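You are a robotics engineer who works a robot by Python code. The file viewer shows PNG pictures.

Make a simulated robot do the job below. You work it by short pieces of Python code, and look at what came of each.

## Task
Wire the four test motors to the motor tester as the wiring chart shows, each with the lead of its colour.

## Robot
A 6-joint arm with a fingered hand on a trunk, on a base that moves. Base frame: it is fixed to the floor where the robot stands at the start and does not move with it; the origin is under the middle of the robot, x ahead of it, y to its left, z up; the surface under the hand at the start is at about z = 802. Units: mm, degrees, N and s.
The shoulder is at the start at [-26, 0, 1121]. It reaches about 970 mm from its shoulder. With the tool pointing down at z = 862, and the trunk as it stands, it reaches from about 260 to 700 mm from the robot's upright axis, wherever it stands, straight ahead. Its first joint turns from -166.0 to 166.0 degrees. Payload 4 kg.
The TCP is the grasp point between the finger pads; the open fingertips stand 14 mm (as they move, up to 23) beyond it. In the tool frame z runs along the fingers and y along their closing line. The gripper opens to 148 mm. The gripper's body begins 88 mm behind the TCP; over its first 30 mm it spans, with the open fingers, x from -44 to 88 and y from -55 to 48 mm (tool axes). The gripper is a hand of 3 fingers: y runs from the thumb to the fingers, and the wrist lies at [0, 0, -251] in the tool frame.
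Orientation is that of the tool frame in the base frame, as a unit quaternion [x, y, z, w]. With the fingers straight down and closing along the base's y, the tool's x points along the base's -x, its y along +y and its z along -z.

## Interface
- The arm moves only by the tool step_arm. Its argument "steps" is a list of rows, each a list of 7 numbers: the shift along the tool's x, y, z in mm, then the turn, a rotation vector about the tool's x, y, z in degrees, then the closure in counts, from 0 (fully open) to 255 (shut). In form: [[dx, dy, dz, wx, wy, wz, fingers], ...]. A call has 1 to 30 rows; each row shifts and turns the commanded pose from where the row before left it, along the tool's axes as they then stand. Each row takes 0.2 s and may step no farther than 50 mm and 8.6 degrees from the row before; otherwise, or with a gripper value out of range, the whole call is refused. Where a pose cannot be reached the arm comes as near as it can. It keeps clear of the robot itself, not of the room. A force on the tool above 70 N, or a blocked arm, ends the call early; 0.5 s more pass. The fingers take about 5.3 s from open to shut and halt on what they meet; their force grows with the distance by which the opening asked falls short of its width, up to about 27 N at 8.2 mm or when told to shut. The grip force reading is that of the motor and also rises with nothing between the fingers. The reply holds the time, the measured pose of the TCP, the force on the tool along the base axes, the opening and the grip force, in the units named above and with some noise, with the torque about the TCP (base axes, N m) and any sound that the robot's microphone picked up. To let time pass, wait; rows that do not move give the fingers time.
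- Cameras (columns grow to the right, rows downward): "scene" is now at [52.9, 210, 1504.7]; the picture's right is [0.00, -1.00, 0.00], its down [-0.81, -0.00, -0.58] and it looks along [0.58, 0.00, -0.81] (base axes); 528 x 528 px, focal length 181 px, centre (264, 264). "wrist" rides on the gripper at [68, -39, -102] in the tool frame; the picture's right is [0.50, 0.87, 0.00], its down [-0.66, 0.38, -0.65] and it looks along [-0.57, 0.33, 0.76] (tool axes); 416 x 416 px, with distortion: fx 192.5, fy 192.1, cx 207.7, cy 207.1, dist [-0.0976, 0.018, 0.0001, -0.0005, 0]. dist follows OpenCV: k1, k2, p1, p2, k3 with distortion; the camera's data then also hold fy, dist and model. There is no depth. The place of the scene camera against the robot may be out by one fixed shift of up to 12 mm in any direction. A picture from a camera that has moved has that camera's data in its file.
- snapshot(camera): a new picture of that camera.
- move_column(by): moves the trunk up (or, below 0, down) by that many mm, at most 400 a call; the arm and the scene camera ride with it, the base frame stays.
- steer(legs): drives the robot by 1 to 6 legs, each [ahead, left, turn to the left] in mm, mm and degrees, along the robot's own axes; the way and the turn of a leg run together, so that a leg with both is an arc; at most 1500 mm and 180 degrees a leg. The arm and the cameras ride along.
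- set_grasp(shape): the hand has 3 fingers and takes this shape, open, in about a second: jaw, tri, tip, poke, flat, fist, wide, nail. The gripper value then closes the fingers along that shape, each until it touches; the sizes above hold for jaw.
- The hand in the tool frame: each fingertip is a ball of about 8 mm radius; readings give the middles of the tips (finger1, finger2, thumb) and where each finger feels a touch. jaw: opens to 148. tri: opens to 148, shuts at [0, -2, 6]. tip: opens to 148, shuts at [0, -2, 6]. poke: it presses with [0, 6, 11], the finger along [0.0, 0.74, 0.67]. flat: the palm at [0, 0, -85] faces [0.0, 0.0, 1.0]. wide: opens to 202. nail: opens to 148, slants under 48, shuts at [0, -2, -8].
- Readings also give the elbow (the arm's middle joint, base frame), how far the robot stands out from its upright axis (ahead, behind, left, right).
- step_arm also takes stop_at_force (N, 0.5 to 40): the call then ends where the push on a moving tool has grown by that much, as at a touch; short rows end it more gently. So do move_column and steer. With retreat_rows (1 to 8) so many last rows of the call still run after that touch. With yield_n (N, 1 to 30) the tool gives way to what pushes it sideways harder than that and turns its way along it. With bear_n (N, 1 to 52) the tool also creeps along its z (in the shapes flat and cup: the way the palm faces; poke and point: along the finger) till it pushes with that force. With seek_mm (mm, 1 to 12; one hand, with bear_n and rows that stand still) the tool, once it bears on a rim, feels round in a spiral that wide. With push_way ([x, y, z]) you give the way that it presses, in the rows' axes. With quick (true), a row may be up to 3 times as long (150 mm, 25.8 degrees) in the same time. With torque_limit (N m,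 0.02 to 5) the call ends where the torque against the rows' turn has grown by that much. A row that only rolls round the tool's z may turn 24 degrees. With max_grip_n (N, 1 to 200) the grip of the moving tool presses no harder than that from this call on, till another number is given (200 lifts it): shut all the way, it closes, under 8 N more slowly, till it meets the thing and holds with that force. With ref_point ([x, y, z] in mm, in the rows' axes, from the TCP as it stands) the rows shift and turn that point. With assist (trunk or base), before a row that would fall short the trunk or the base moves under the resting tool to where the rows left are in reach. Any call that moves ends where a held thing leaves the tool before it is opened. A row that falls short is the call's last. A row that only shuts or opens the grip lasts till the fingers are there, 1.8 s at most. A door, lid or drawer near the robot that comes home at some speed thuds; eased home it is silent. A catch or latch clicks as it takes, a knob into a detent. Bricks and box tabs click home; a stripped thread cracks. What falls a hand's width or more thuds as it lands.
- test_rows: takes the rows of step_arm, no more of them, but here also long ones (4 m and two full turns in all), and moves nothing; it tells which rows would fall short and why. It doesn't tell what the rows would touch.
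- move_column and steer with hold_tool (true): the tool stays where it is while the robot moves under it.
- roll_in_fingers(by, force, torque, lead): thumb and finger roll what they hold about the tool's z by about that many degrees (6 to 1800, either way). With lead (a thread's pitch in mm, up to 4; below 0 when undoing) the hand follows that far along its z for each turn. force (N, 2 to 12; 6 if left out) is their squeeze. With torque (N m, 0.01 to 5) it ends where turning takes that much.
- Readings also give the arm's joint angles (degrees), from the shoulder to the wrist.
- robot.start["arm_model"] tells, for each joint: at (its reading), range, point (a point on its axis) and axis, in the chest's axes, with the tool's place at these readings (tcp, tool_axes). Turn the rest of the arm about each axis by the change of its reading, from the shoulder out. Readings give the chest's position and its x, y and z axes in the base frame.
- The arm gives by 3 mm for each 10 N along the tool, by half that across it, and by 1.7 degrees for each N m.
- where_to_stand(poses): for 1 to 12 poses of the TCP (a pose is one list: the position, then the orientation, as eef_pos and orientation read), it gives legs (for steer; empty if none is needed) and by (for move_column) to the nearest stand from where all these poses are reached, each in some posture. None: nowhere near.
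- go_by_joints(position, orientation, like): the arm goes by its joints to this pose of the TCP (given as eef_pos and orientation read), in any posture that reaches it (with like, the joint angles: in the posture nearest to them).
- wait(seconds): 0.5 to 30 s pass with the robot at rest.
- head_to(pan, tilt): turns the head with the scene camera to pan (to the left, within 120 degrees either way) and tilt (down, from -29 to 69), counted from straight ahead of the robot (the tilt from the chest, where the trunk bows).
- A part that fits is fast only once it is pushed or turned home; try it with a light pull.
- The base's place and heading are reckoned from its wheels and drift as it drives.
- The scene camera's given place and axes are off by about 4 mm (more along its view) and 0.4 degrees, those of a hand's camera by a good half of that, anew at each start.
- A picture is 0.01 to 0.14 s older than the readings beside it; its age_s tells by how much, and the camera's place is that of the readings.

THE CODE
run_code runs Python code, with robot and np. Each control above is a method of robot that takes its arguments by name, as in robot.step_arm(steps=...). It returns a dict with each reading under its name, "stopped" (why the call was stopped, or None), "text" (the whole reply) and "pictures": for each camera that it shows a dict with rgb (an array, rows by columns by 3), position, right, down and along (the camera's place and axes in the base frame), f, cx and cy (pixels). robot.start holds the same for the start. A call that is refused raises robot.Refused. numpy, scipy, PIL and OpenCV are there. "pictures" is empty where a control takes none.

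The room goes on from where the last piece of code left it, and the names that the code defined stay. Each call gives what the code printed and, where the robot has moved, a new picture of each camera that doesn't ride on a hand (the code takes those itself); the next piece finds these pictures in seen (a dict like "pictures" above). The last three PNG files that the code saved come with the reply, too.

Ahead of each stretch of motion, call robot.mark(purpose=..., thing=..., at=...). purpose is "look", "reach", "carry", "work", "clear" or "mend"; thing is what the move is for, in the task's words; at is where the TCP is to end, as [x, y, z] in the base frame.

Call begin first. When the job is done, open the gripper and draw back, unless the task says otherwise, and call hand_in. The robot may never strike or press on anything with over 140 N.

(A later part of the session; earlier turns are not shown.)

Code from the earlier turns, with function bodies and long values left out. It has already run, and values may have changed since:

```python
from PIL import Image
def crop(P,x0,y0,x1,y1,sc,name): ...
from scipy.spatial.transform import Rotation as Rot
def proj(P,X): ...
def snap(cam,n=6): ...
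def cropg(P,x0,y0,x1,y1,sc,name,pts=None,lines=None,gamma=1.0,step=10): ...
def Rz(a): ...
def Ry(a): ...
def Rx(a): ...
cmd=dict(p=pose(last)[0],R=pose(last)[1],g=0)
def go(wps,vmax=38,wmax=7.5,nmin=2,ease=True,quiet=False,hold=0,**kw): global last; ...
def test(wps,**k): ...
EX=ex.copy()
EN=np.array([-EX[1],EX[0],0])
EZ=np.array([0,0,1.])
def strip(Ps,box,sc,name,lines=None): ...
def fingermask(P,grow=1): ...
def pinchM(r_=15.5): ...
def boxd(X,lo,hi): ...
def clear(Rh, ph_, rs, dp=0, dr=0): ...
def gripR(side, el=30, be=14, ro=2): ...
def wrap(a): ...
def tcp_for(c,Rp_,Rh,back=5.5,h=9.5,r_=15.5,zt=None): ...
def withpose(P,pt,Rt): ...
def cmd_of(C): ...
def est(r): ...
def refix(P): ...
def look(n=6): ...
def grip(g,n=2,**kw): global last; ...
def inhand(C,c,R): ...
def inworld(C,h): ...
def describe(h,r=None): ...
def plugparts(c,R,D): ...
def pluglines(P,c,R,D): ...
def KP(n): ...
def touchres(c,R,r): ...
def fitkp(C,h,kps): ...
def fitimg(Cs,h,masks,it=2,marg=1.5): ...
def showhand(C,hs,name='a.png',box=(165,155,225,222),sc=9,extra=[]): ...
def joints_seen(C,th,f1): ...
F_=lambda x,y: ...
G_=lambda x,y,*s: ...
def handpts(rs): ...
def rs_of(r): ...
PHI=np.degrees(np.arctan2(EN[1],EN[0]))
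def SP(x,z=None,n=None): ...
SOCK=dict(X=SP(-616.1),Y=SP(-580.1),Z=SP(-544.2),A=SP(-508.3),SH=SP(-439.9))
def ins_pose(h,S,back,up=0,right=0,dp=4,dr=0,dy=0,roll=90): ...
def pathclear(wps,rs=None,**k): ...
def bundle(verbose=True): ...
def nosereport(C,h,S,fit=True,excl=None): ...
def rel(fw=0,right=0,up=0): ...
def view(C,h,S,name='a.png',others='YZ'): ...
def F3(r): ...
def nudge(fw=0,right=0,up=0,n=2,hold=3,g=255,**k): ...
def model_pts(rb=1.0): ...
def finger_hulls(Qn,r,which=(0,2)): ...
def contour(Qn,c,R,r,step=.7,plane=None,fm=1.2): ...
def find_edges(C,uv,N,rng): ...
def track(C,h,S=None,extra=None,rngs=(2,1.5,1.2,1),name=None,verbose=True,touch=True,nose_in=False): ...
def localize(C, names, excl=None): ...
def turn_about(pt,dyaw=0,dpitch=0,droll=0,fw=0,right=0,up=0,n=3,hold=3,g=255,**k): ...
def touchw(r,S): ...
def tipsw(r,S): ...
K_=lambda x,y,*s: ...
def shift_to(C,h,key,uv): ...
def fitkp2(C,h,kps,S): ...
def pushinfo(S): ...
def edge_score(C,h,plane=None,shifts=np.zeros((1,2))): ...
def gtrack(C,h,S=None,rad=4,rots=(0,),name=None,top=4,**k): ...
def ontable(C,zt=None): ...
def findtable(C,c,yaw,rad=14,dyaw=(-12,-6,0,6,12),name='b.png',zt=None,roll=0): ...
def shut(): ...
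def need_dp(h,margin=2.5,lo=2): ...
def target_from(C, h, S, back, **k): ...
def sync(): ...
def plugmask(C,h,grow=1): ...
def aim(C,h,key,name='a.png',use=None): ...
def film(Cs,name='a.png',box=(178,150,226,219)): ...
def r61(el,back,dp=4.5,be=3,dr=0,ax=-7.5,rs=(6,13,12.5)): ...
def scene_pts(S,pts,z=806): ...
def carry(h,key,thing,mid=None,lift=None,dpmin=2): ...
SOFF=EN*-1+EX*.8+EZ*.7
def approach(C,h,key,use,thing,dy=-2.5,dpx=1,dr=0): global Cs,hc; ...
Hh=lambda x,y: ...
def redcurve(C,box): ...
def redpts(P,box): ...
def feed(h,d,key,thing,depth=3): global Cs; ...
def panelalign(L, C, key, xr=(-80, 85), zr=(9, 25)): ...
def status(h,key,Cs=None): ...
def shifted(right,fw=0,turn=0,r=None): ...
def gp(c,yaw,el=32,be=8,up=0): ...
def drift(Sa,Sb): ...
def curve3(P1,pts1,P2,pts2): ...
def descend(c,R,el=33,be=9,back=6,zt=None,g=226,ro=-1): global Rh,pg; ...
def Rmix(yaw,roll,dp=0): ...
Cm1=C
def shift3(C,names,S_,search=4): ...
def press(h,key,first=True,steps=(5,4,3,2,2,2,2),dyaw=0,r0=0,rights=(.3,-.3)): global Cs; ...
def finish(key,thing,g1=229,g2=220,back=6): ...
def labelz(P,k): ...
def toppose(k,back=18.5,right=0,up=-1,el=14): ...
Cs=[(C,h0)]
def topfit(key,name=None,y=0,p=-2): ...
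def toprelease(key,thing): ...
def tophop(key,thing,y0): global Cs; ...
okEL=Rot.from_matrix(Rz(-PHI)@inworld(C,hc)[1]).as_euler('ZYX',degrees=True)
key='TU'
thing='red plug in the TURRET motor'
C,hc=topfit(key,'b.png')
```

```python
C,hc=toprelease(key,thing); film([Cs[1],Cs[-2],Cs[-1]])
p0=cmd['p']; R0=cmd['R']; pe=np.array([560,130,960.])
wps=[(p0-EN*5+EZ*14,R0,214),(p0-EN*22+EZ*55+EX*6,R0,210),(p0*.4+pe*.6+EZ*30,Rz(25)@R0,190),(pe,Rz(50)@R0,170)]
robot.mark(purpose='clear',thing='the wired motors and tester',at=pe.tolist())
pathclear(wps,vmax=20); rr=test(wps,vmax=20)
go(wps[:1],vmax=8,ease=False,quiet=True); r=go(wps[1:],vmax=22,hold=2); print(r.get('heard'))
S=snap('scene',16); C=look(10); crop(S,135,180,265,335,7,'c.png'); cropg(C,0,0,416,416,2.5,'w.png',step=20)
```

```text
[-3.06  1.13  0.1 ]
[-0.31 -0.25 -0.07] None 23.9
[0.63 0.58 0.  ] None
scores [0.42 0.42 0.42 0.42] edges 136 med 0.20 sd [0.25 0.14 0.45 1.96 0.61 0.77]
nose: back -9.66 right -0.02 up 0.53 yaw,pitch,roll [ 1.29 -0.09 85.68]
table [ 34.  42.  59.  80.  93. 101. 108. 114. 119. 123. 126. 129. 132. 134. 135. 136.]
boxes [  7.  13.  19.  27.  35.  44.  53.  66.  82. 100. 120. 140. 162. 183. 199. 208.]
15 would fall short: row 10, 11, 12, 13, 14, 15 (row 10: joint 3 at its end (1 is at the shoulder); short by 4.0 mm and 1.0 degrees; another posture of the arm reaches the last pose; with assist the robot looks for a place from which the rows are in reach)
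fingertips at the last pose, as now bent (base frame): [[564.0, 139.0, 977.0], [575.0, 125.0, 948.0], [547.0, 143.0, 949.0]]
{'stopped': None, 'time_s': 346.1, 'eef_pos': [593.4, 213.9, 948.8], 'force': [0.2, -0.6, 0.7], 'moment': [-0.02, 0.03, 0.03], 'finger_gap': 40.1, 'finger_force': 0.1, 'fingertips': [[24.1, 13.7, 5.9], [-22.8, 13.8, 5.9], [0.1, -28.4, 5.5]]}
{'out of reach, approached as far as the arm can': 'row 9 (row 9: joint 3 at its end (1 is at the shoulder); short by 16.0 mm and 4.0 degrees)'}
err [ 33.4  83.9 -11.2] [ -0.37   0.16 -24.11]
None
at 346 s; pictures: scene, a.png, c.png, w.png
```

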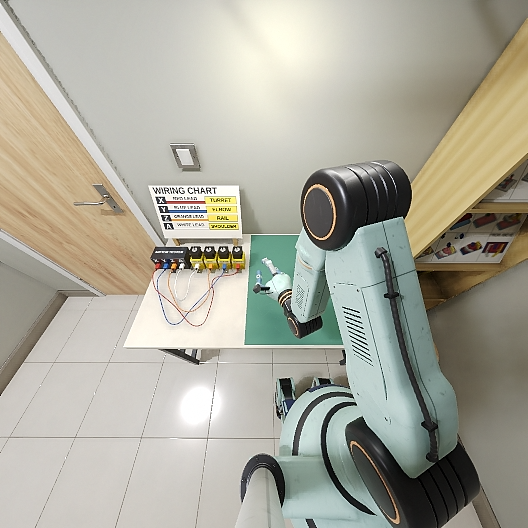

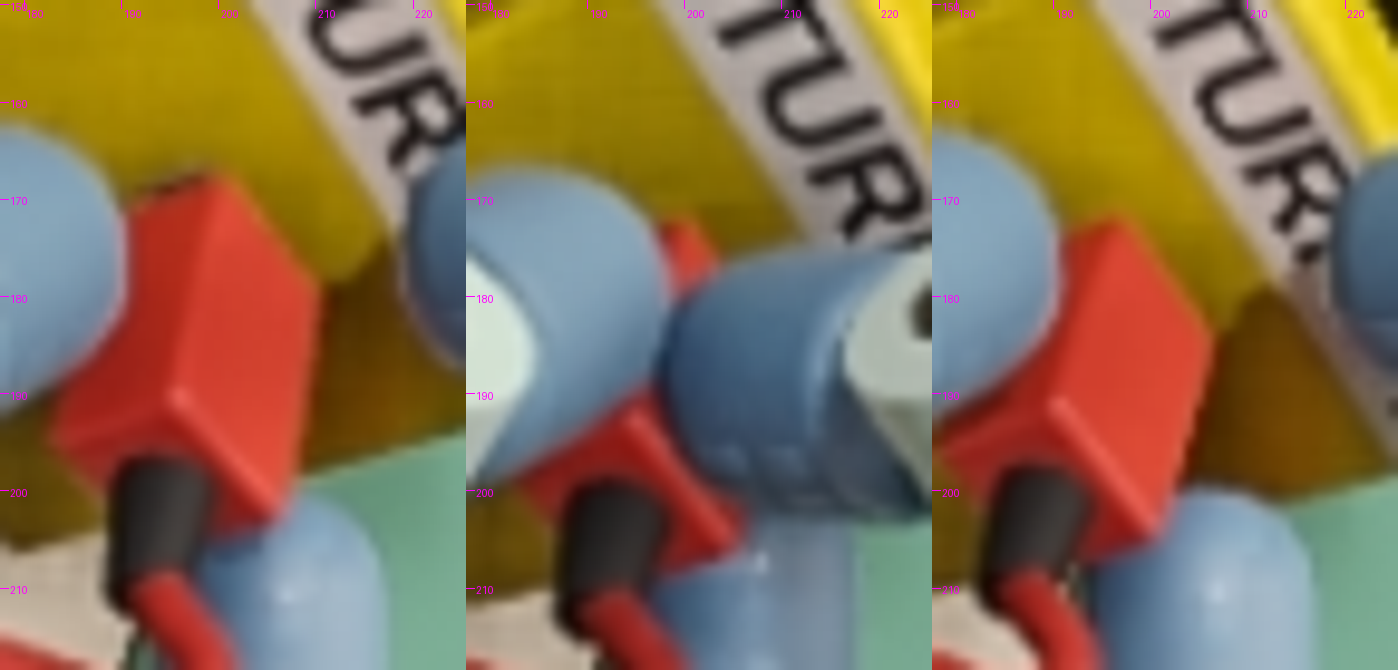

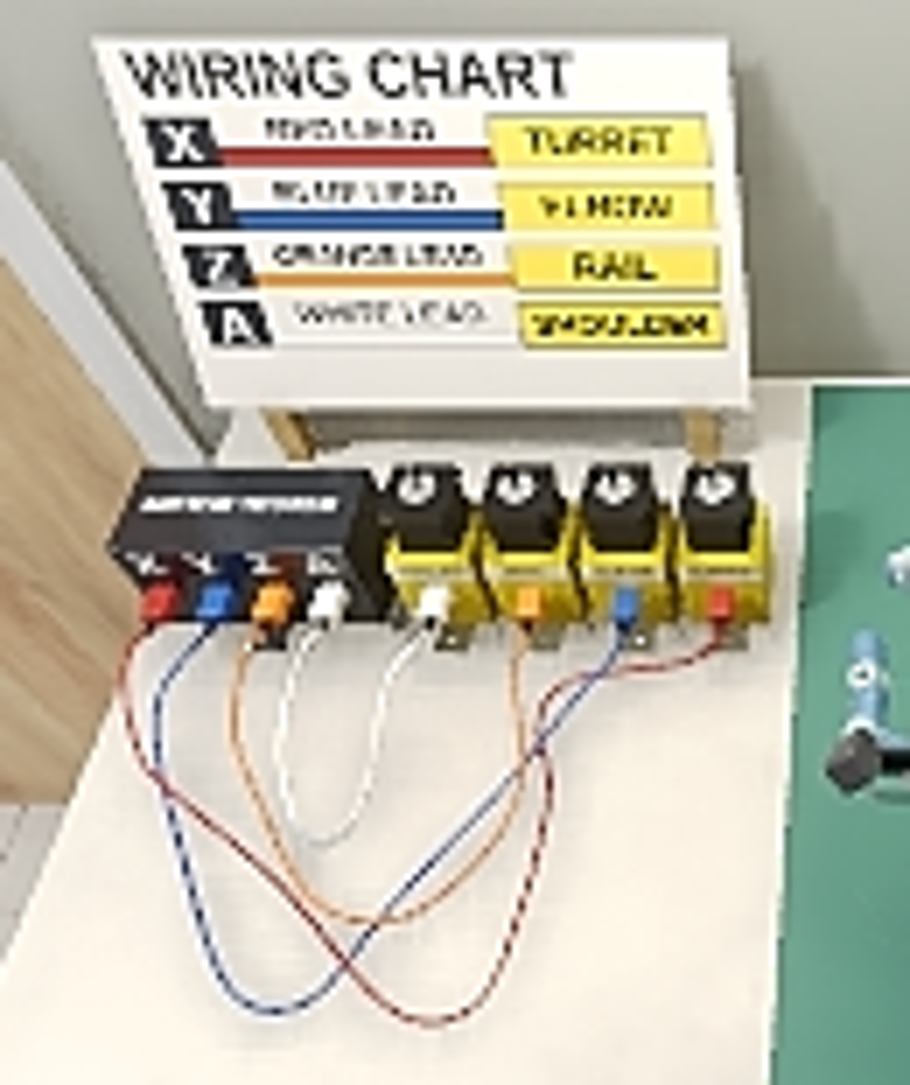

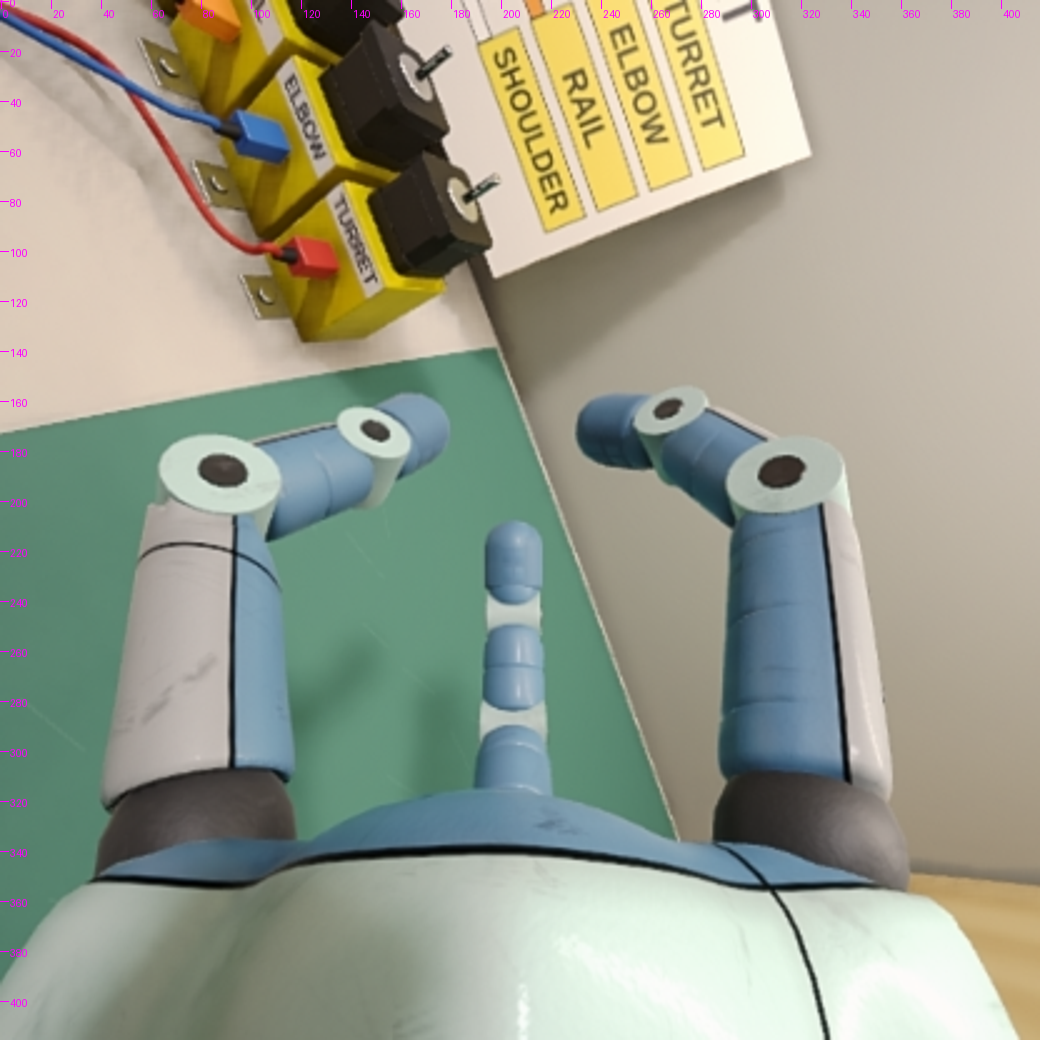

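```python
r=robot.wait(seconds=2); print(r.get('heard'),r['force'],r.get('touch'))
S2_=snap('scene',16); C2_=look(10)
print('change',np.abs(S2_['rgbf']-S['rgbf'])[255:335,145:250].max(),np.abs(C2_['rgbf']-C['rgbf'])[0:120,60:140].max())
for k in ['X','Y']:
    S_=SOCK[k]+SOFF; hx=gtrack(Cm1,inhand(Cm1,S_-EN*11.5,Rz(PHI)@Rx(90)),S_,rots=(-4,0,4),touch=False,nose_in=True); print(k,end=' '); nosereport(Cm1,hx,S_)
cropg(S2_,148,252,248,280,12,'a.png',pts=np.concatenate([proj(S2_,SOCK[k]-EN*12)-[1.1,.5] for k in SOCK])); cropg(Cm1,300,65,370,135,12,'b.png')
H,rad,nm=handpts(rs_of(r)); p,R=est(r); X=H@R.T+p; print('hand to nearest plug',min((np.linalg.norm(X-(SOCK[k]-EN*20),axis=1)-rad).min() for k in SOCK))
```

```text
None [-0.3, 0.3, 0.4] None
change 116.0625 86.1
scores [0.39 0.39 0.38 0.38] edges 66 med 0.20 sd [0.19 0.68 0.73 2.36 3.45 1.49]
X nose: back -7.33 right 1.28 up 0.42 yaw,pitch,roll [-9.88 -2.97 91.81]
scores [0.46 0.45 0.45 0.45] edges 73 med 0.11 sd [0.17 0.56 0.64 2.84 2.32 1.33]
Y nose: back -6.82 right 0.03 up 0.04 yaw,pitch,roll [-0.56  0.67 95.69]
hand to nearest plug 147.9088349327585
at 348 s; pictures: scene, a.png, b.png
```

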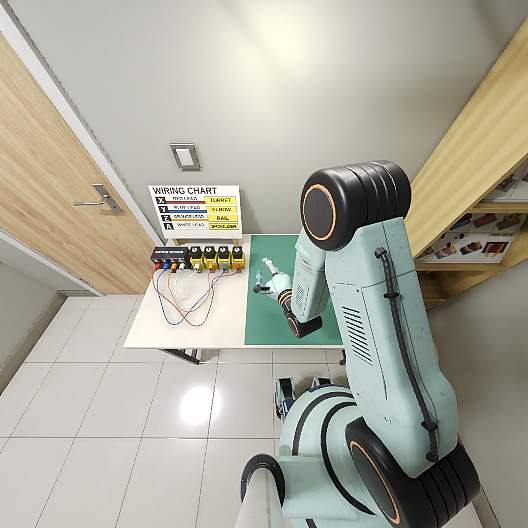

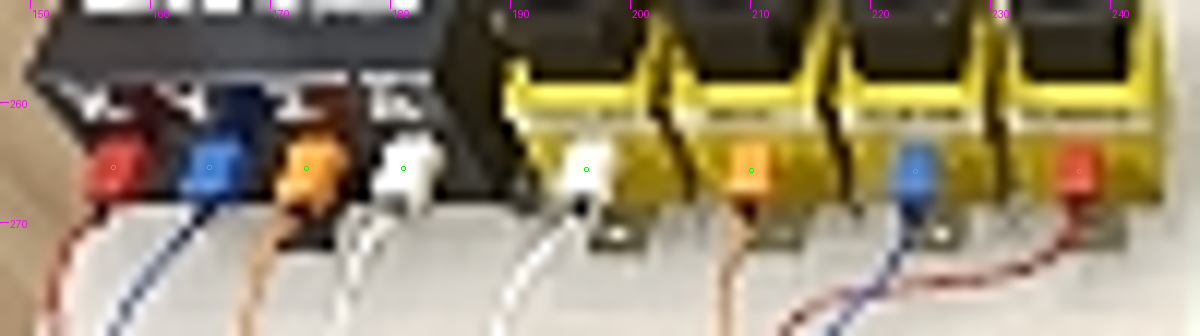

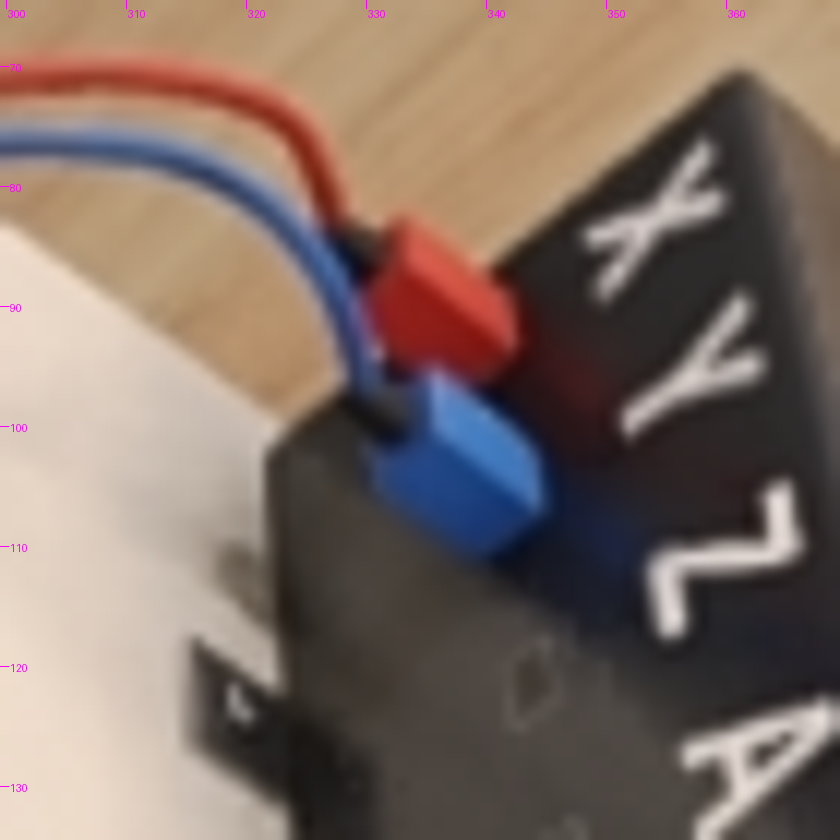

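```python
r=robot.wait(seconds=2); S3_=snap('scene',16); C3_=look(10); print(r.get('heard'))
print('change',np.abs(S3_['rgbf']-S2_['rgbf'])[255:335,145:250].max(),np.abs(C3_['rgbf']-C2_['rgbf'])[0:120,60:140].max())
def dv(A,B,Cc,box,sc,name):
    x0,y0,x1,y1=box; f=lambda P:P['rgbf'][y0:y1,x0:x1]
    a=np.concatenate([f(Cc),np.abs(f(A)-f(B))*3,np.abs(f(Cc)-f(B))*3],1).clip(0,255).astype(np.uint8); Image.fromarray(a).resize((a.shape[1]*sc,a.shape[0]*sc),Image.BICUBIC).save(name)
dv(S,S2_,S3_,(145,250,250,335),5,'a.png'); dv(C,C2_,C3_,(0,0,150,130),3,'b.png')
```

```text
None
change 63.375 29.799999999999997
at 350 s; pictures: scene, a.png, b.png
```

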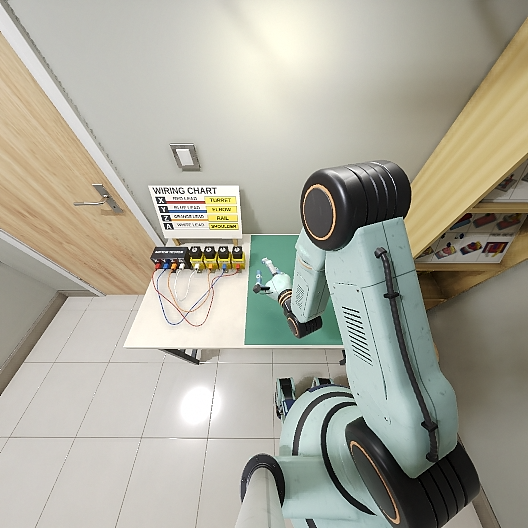

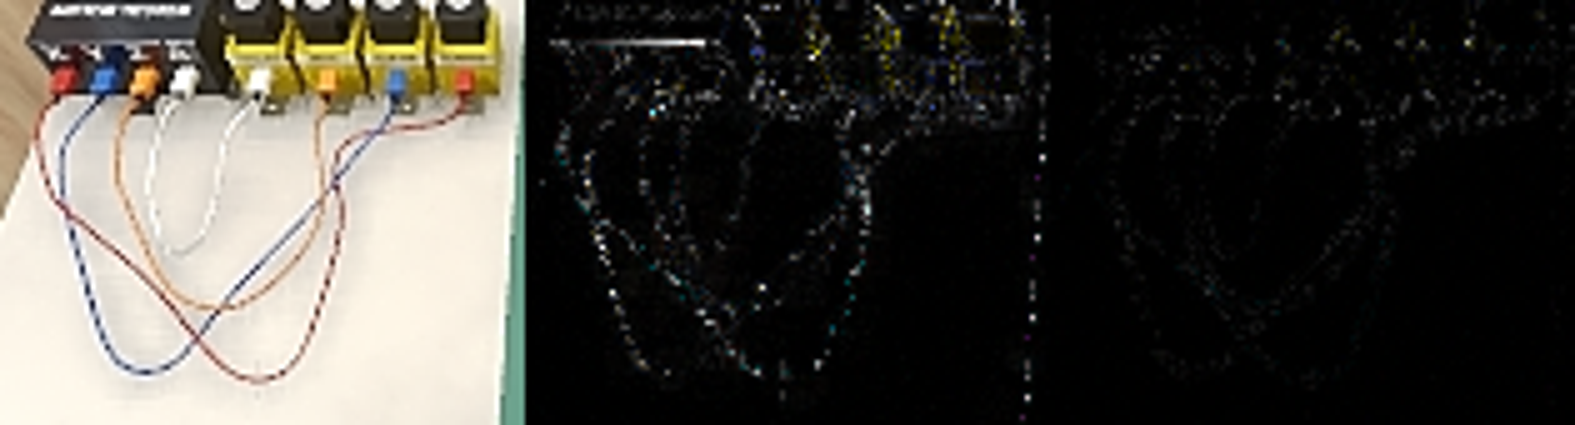

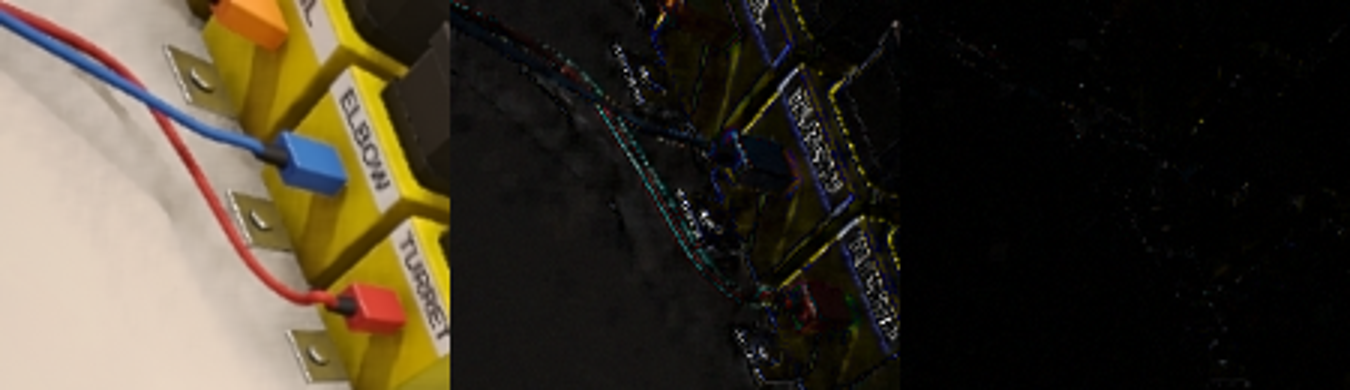

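Request:
hand_in()

```text
Handed in.
```

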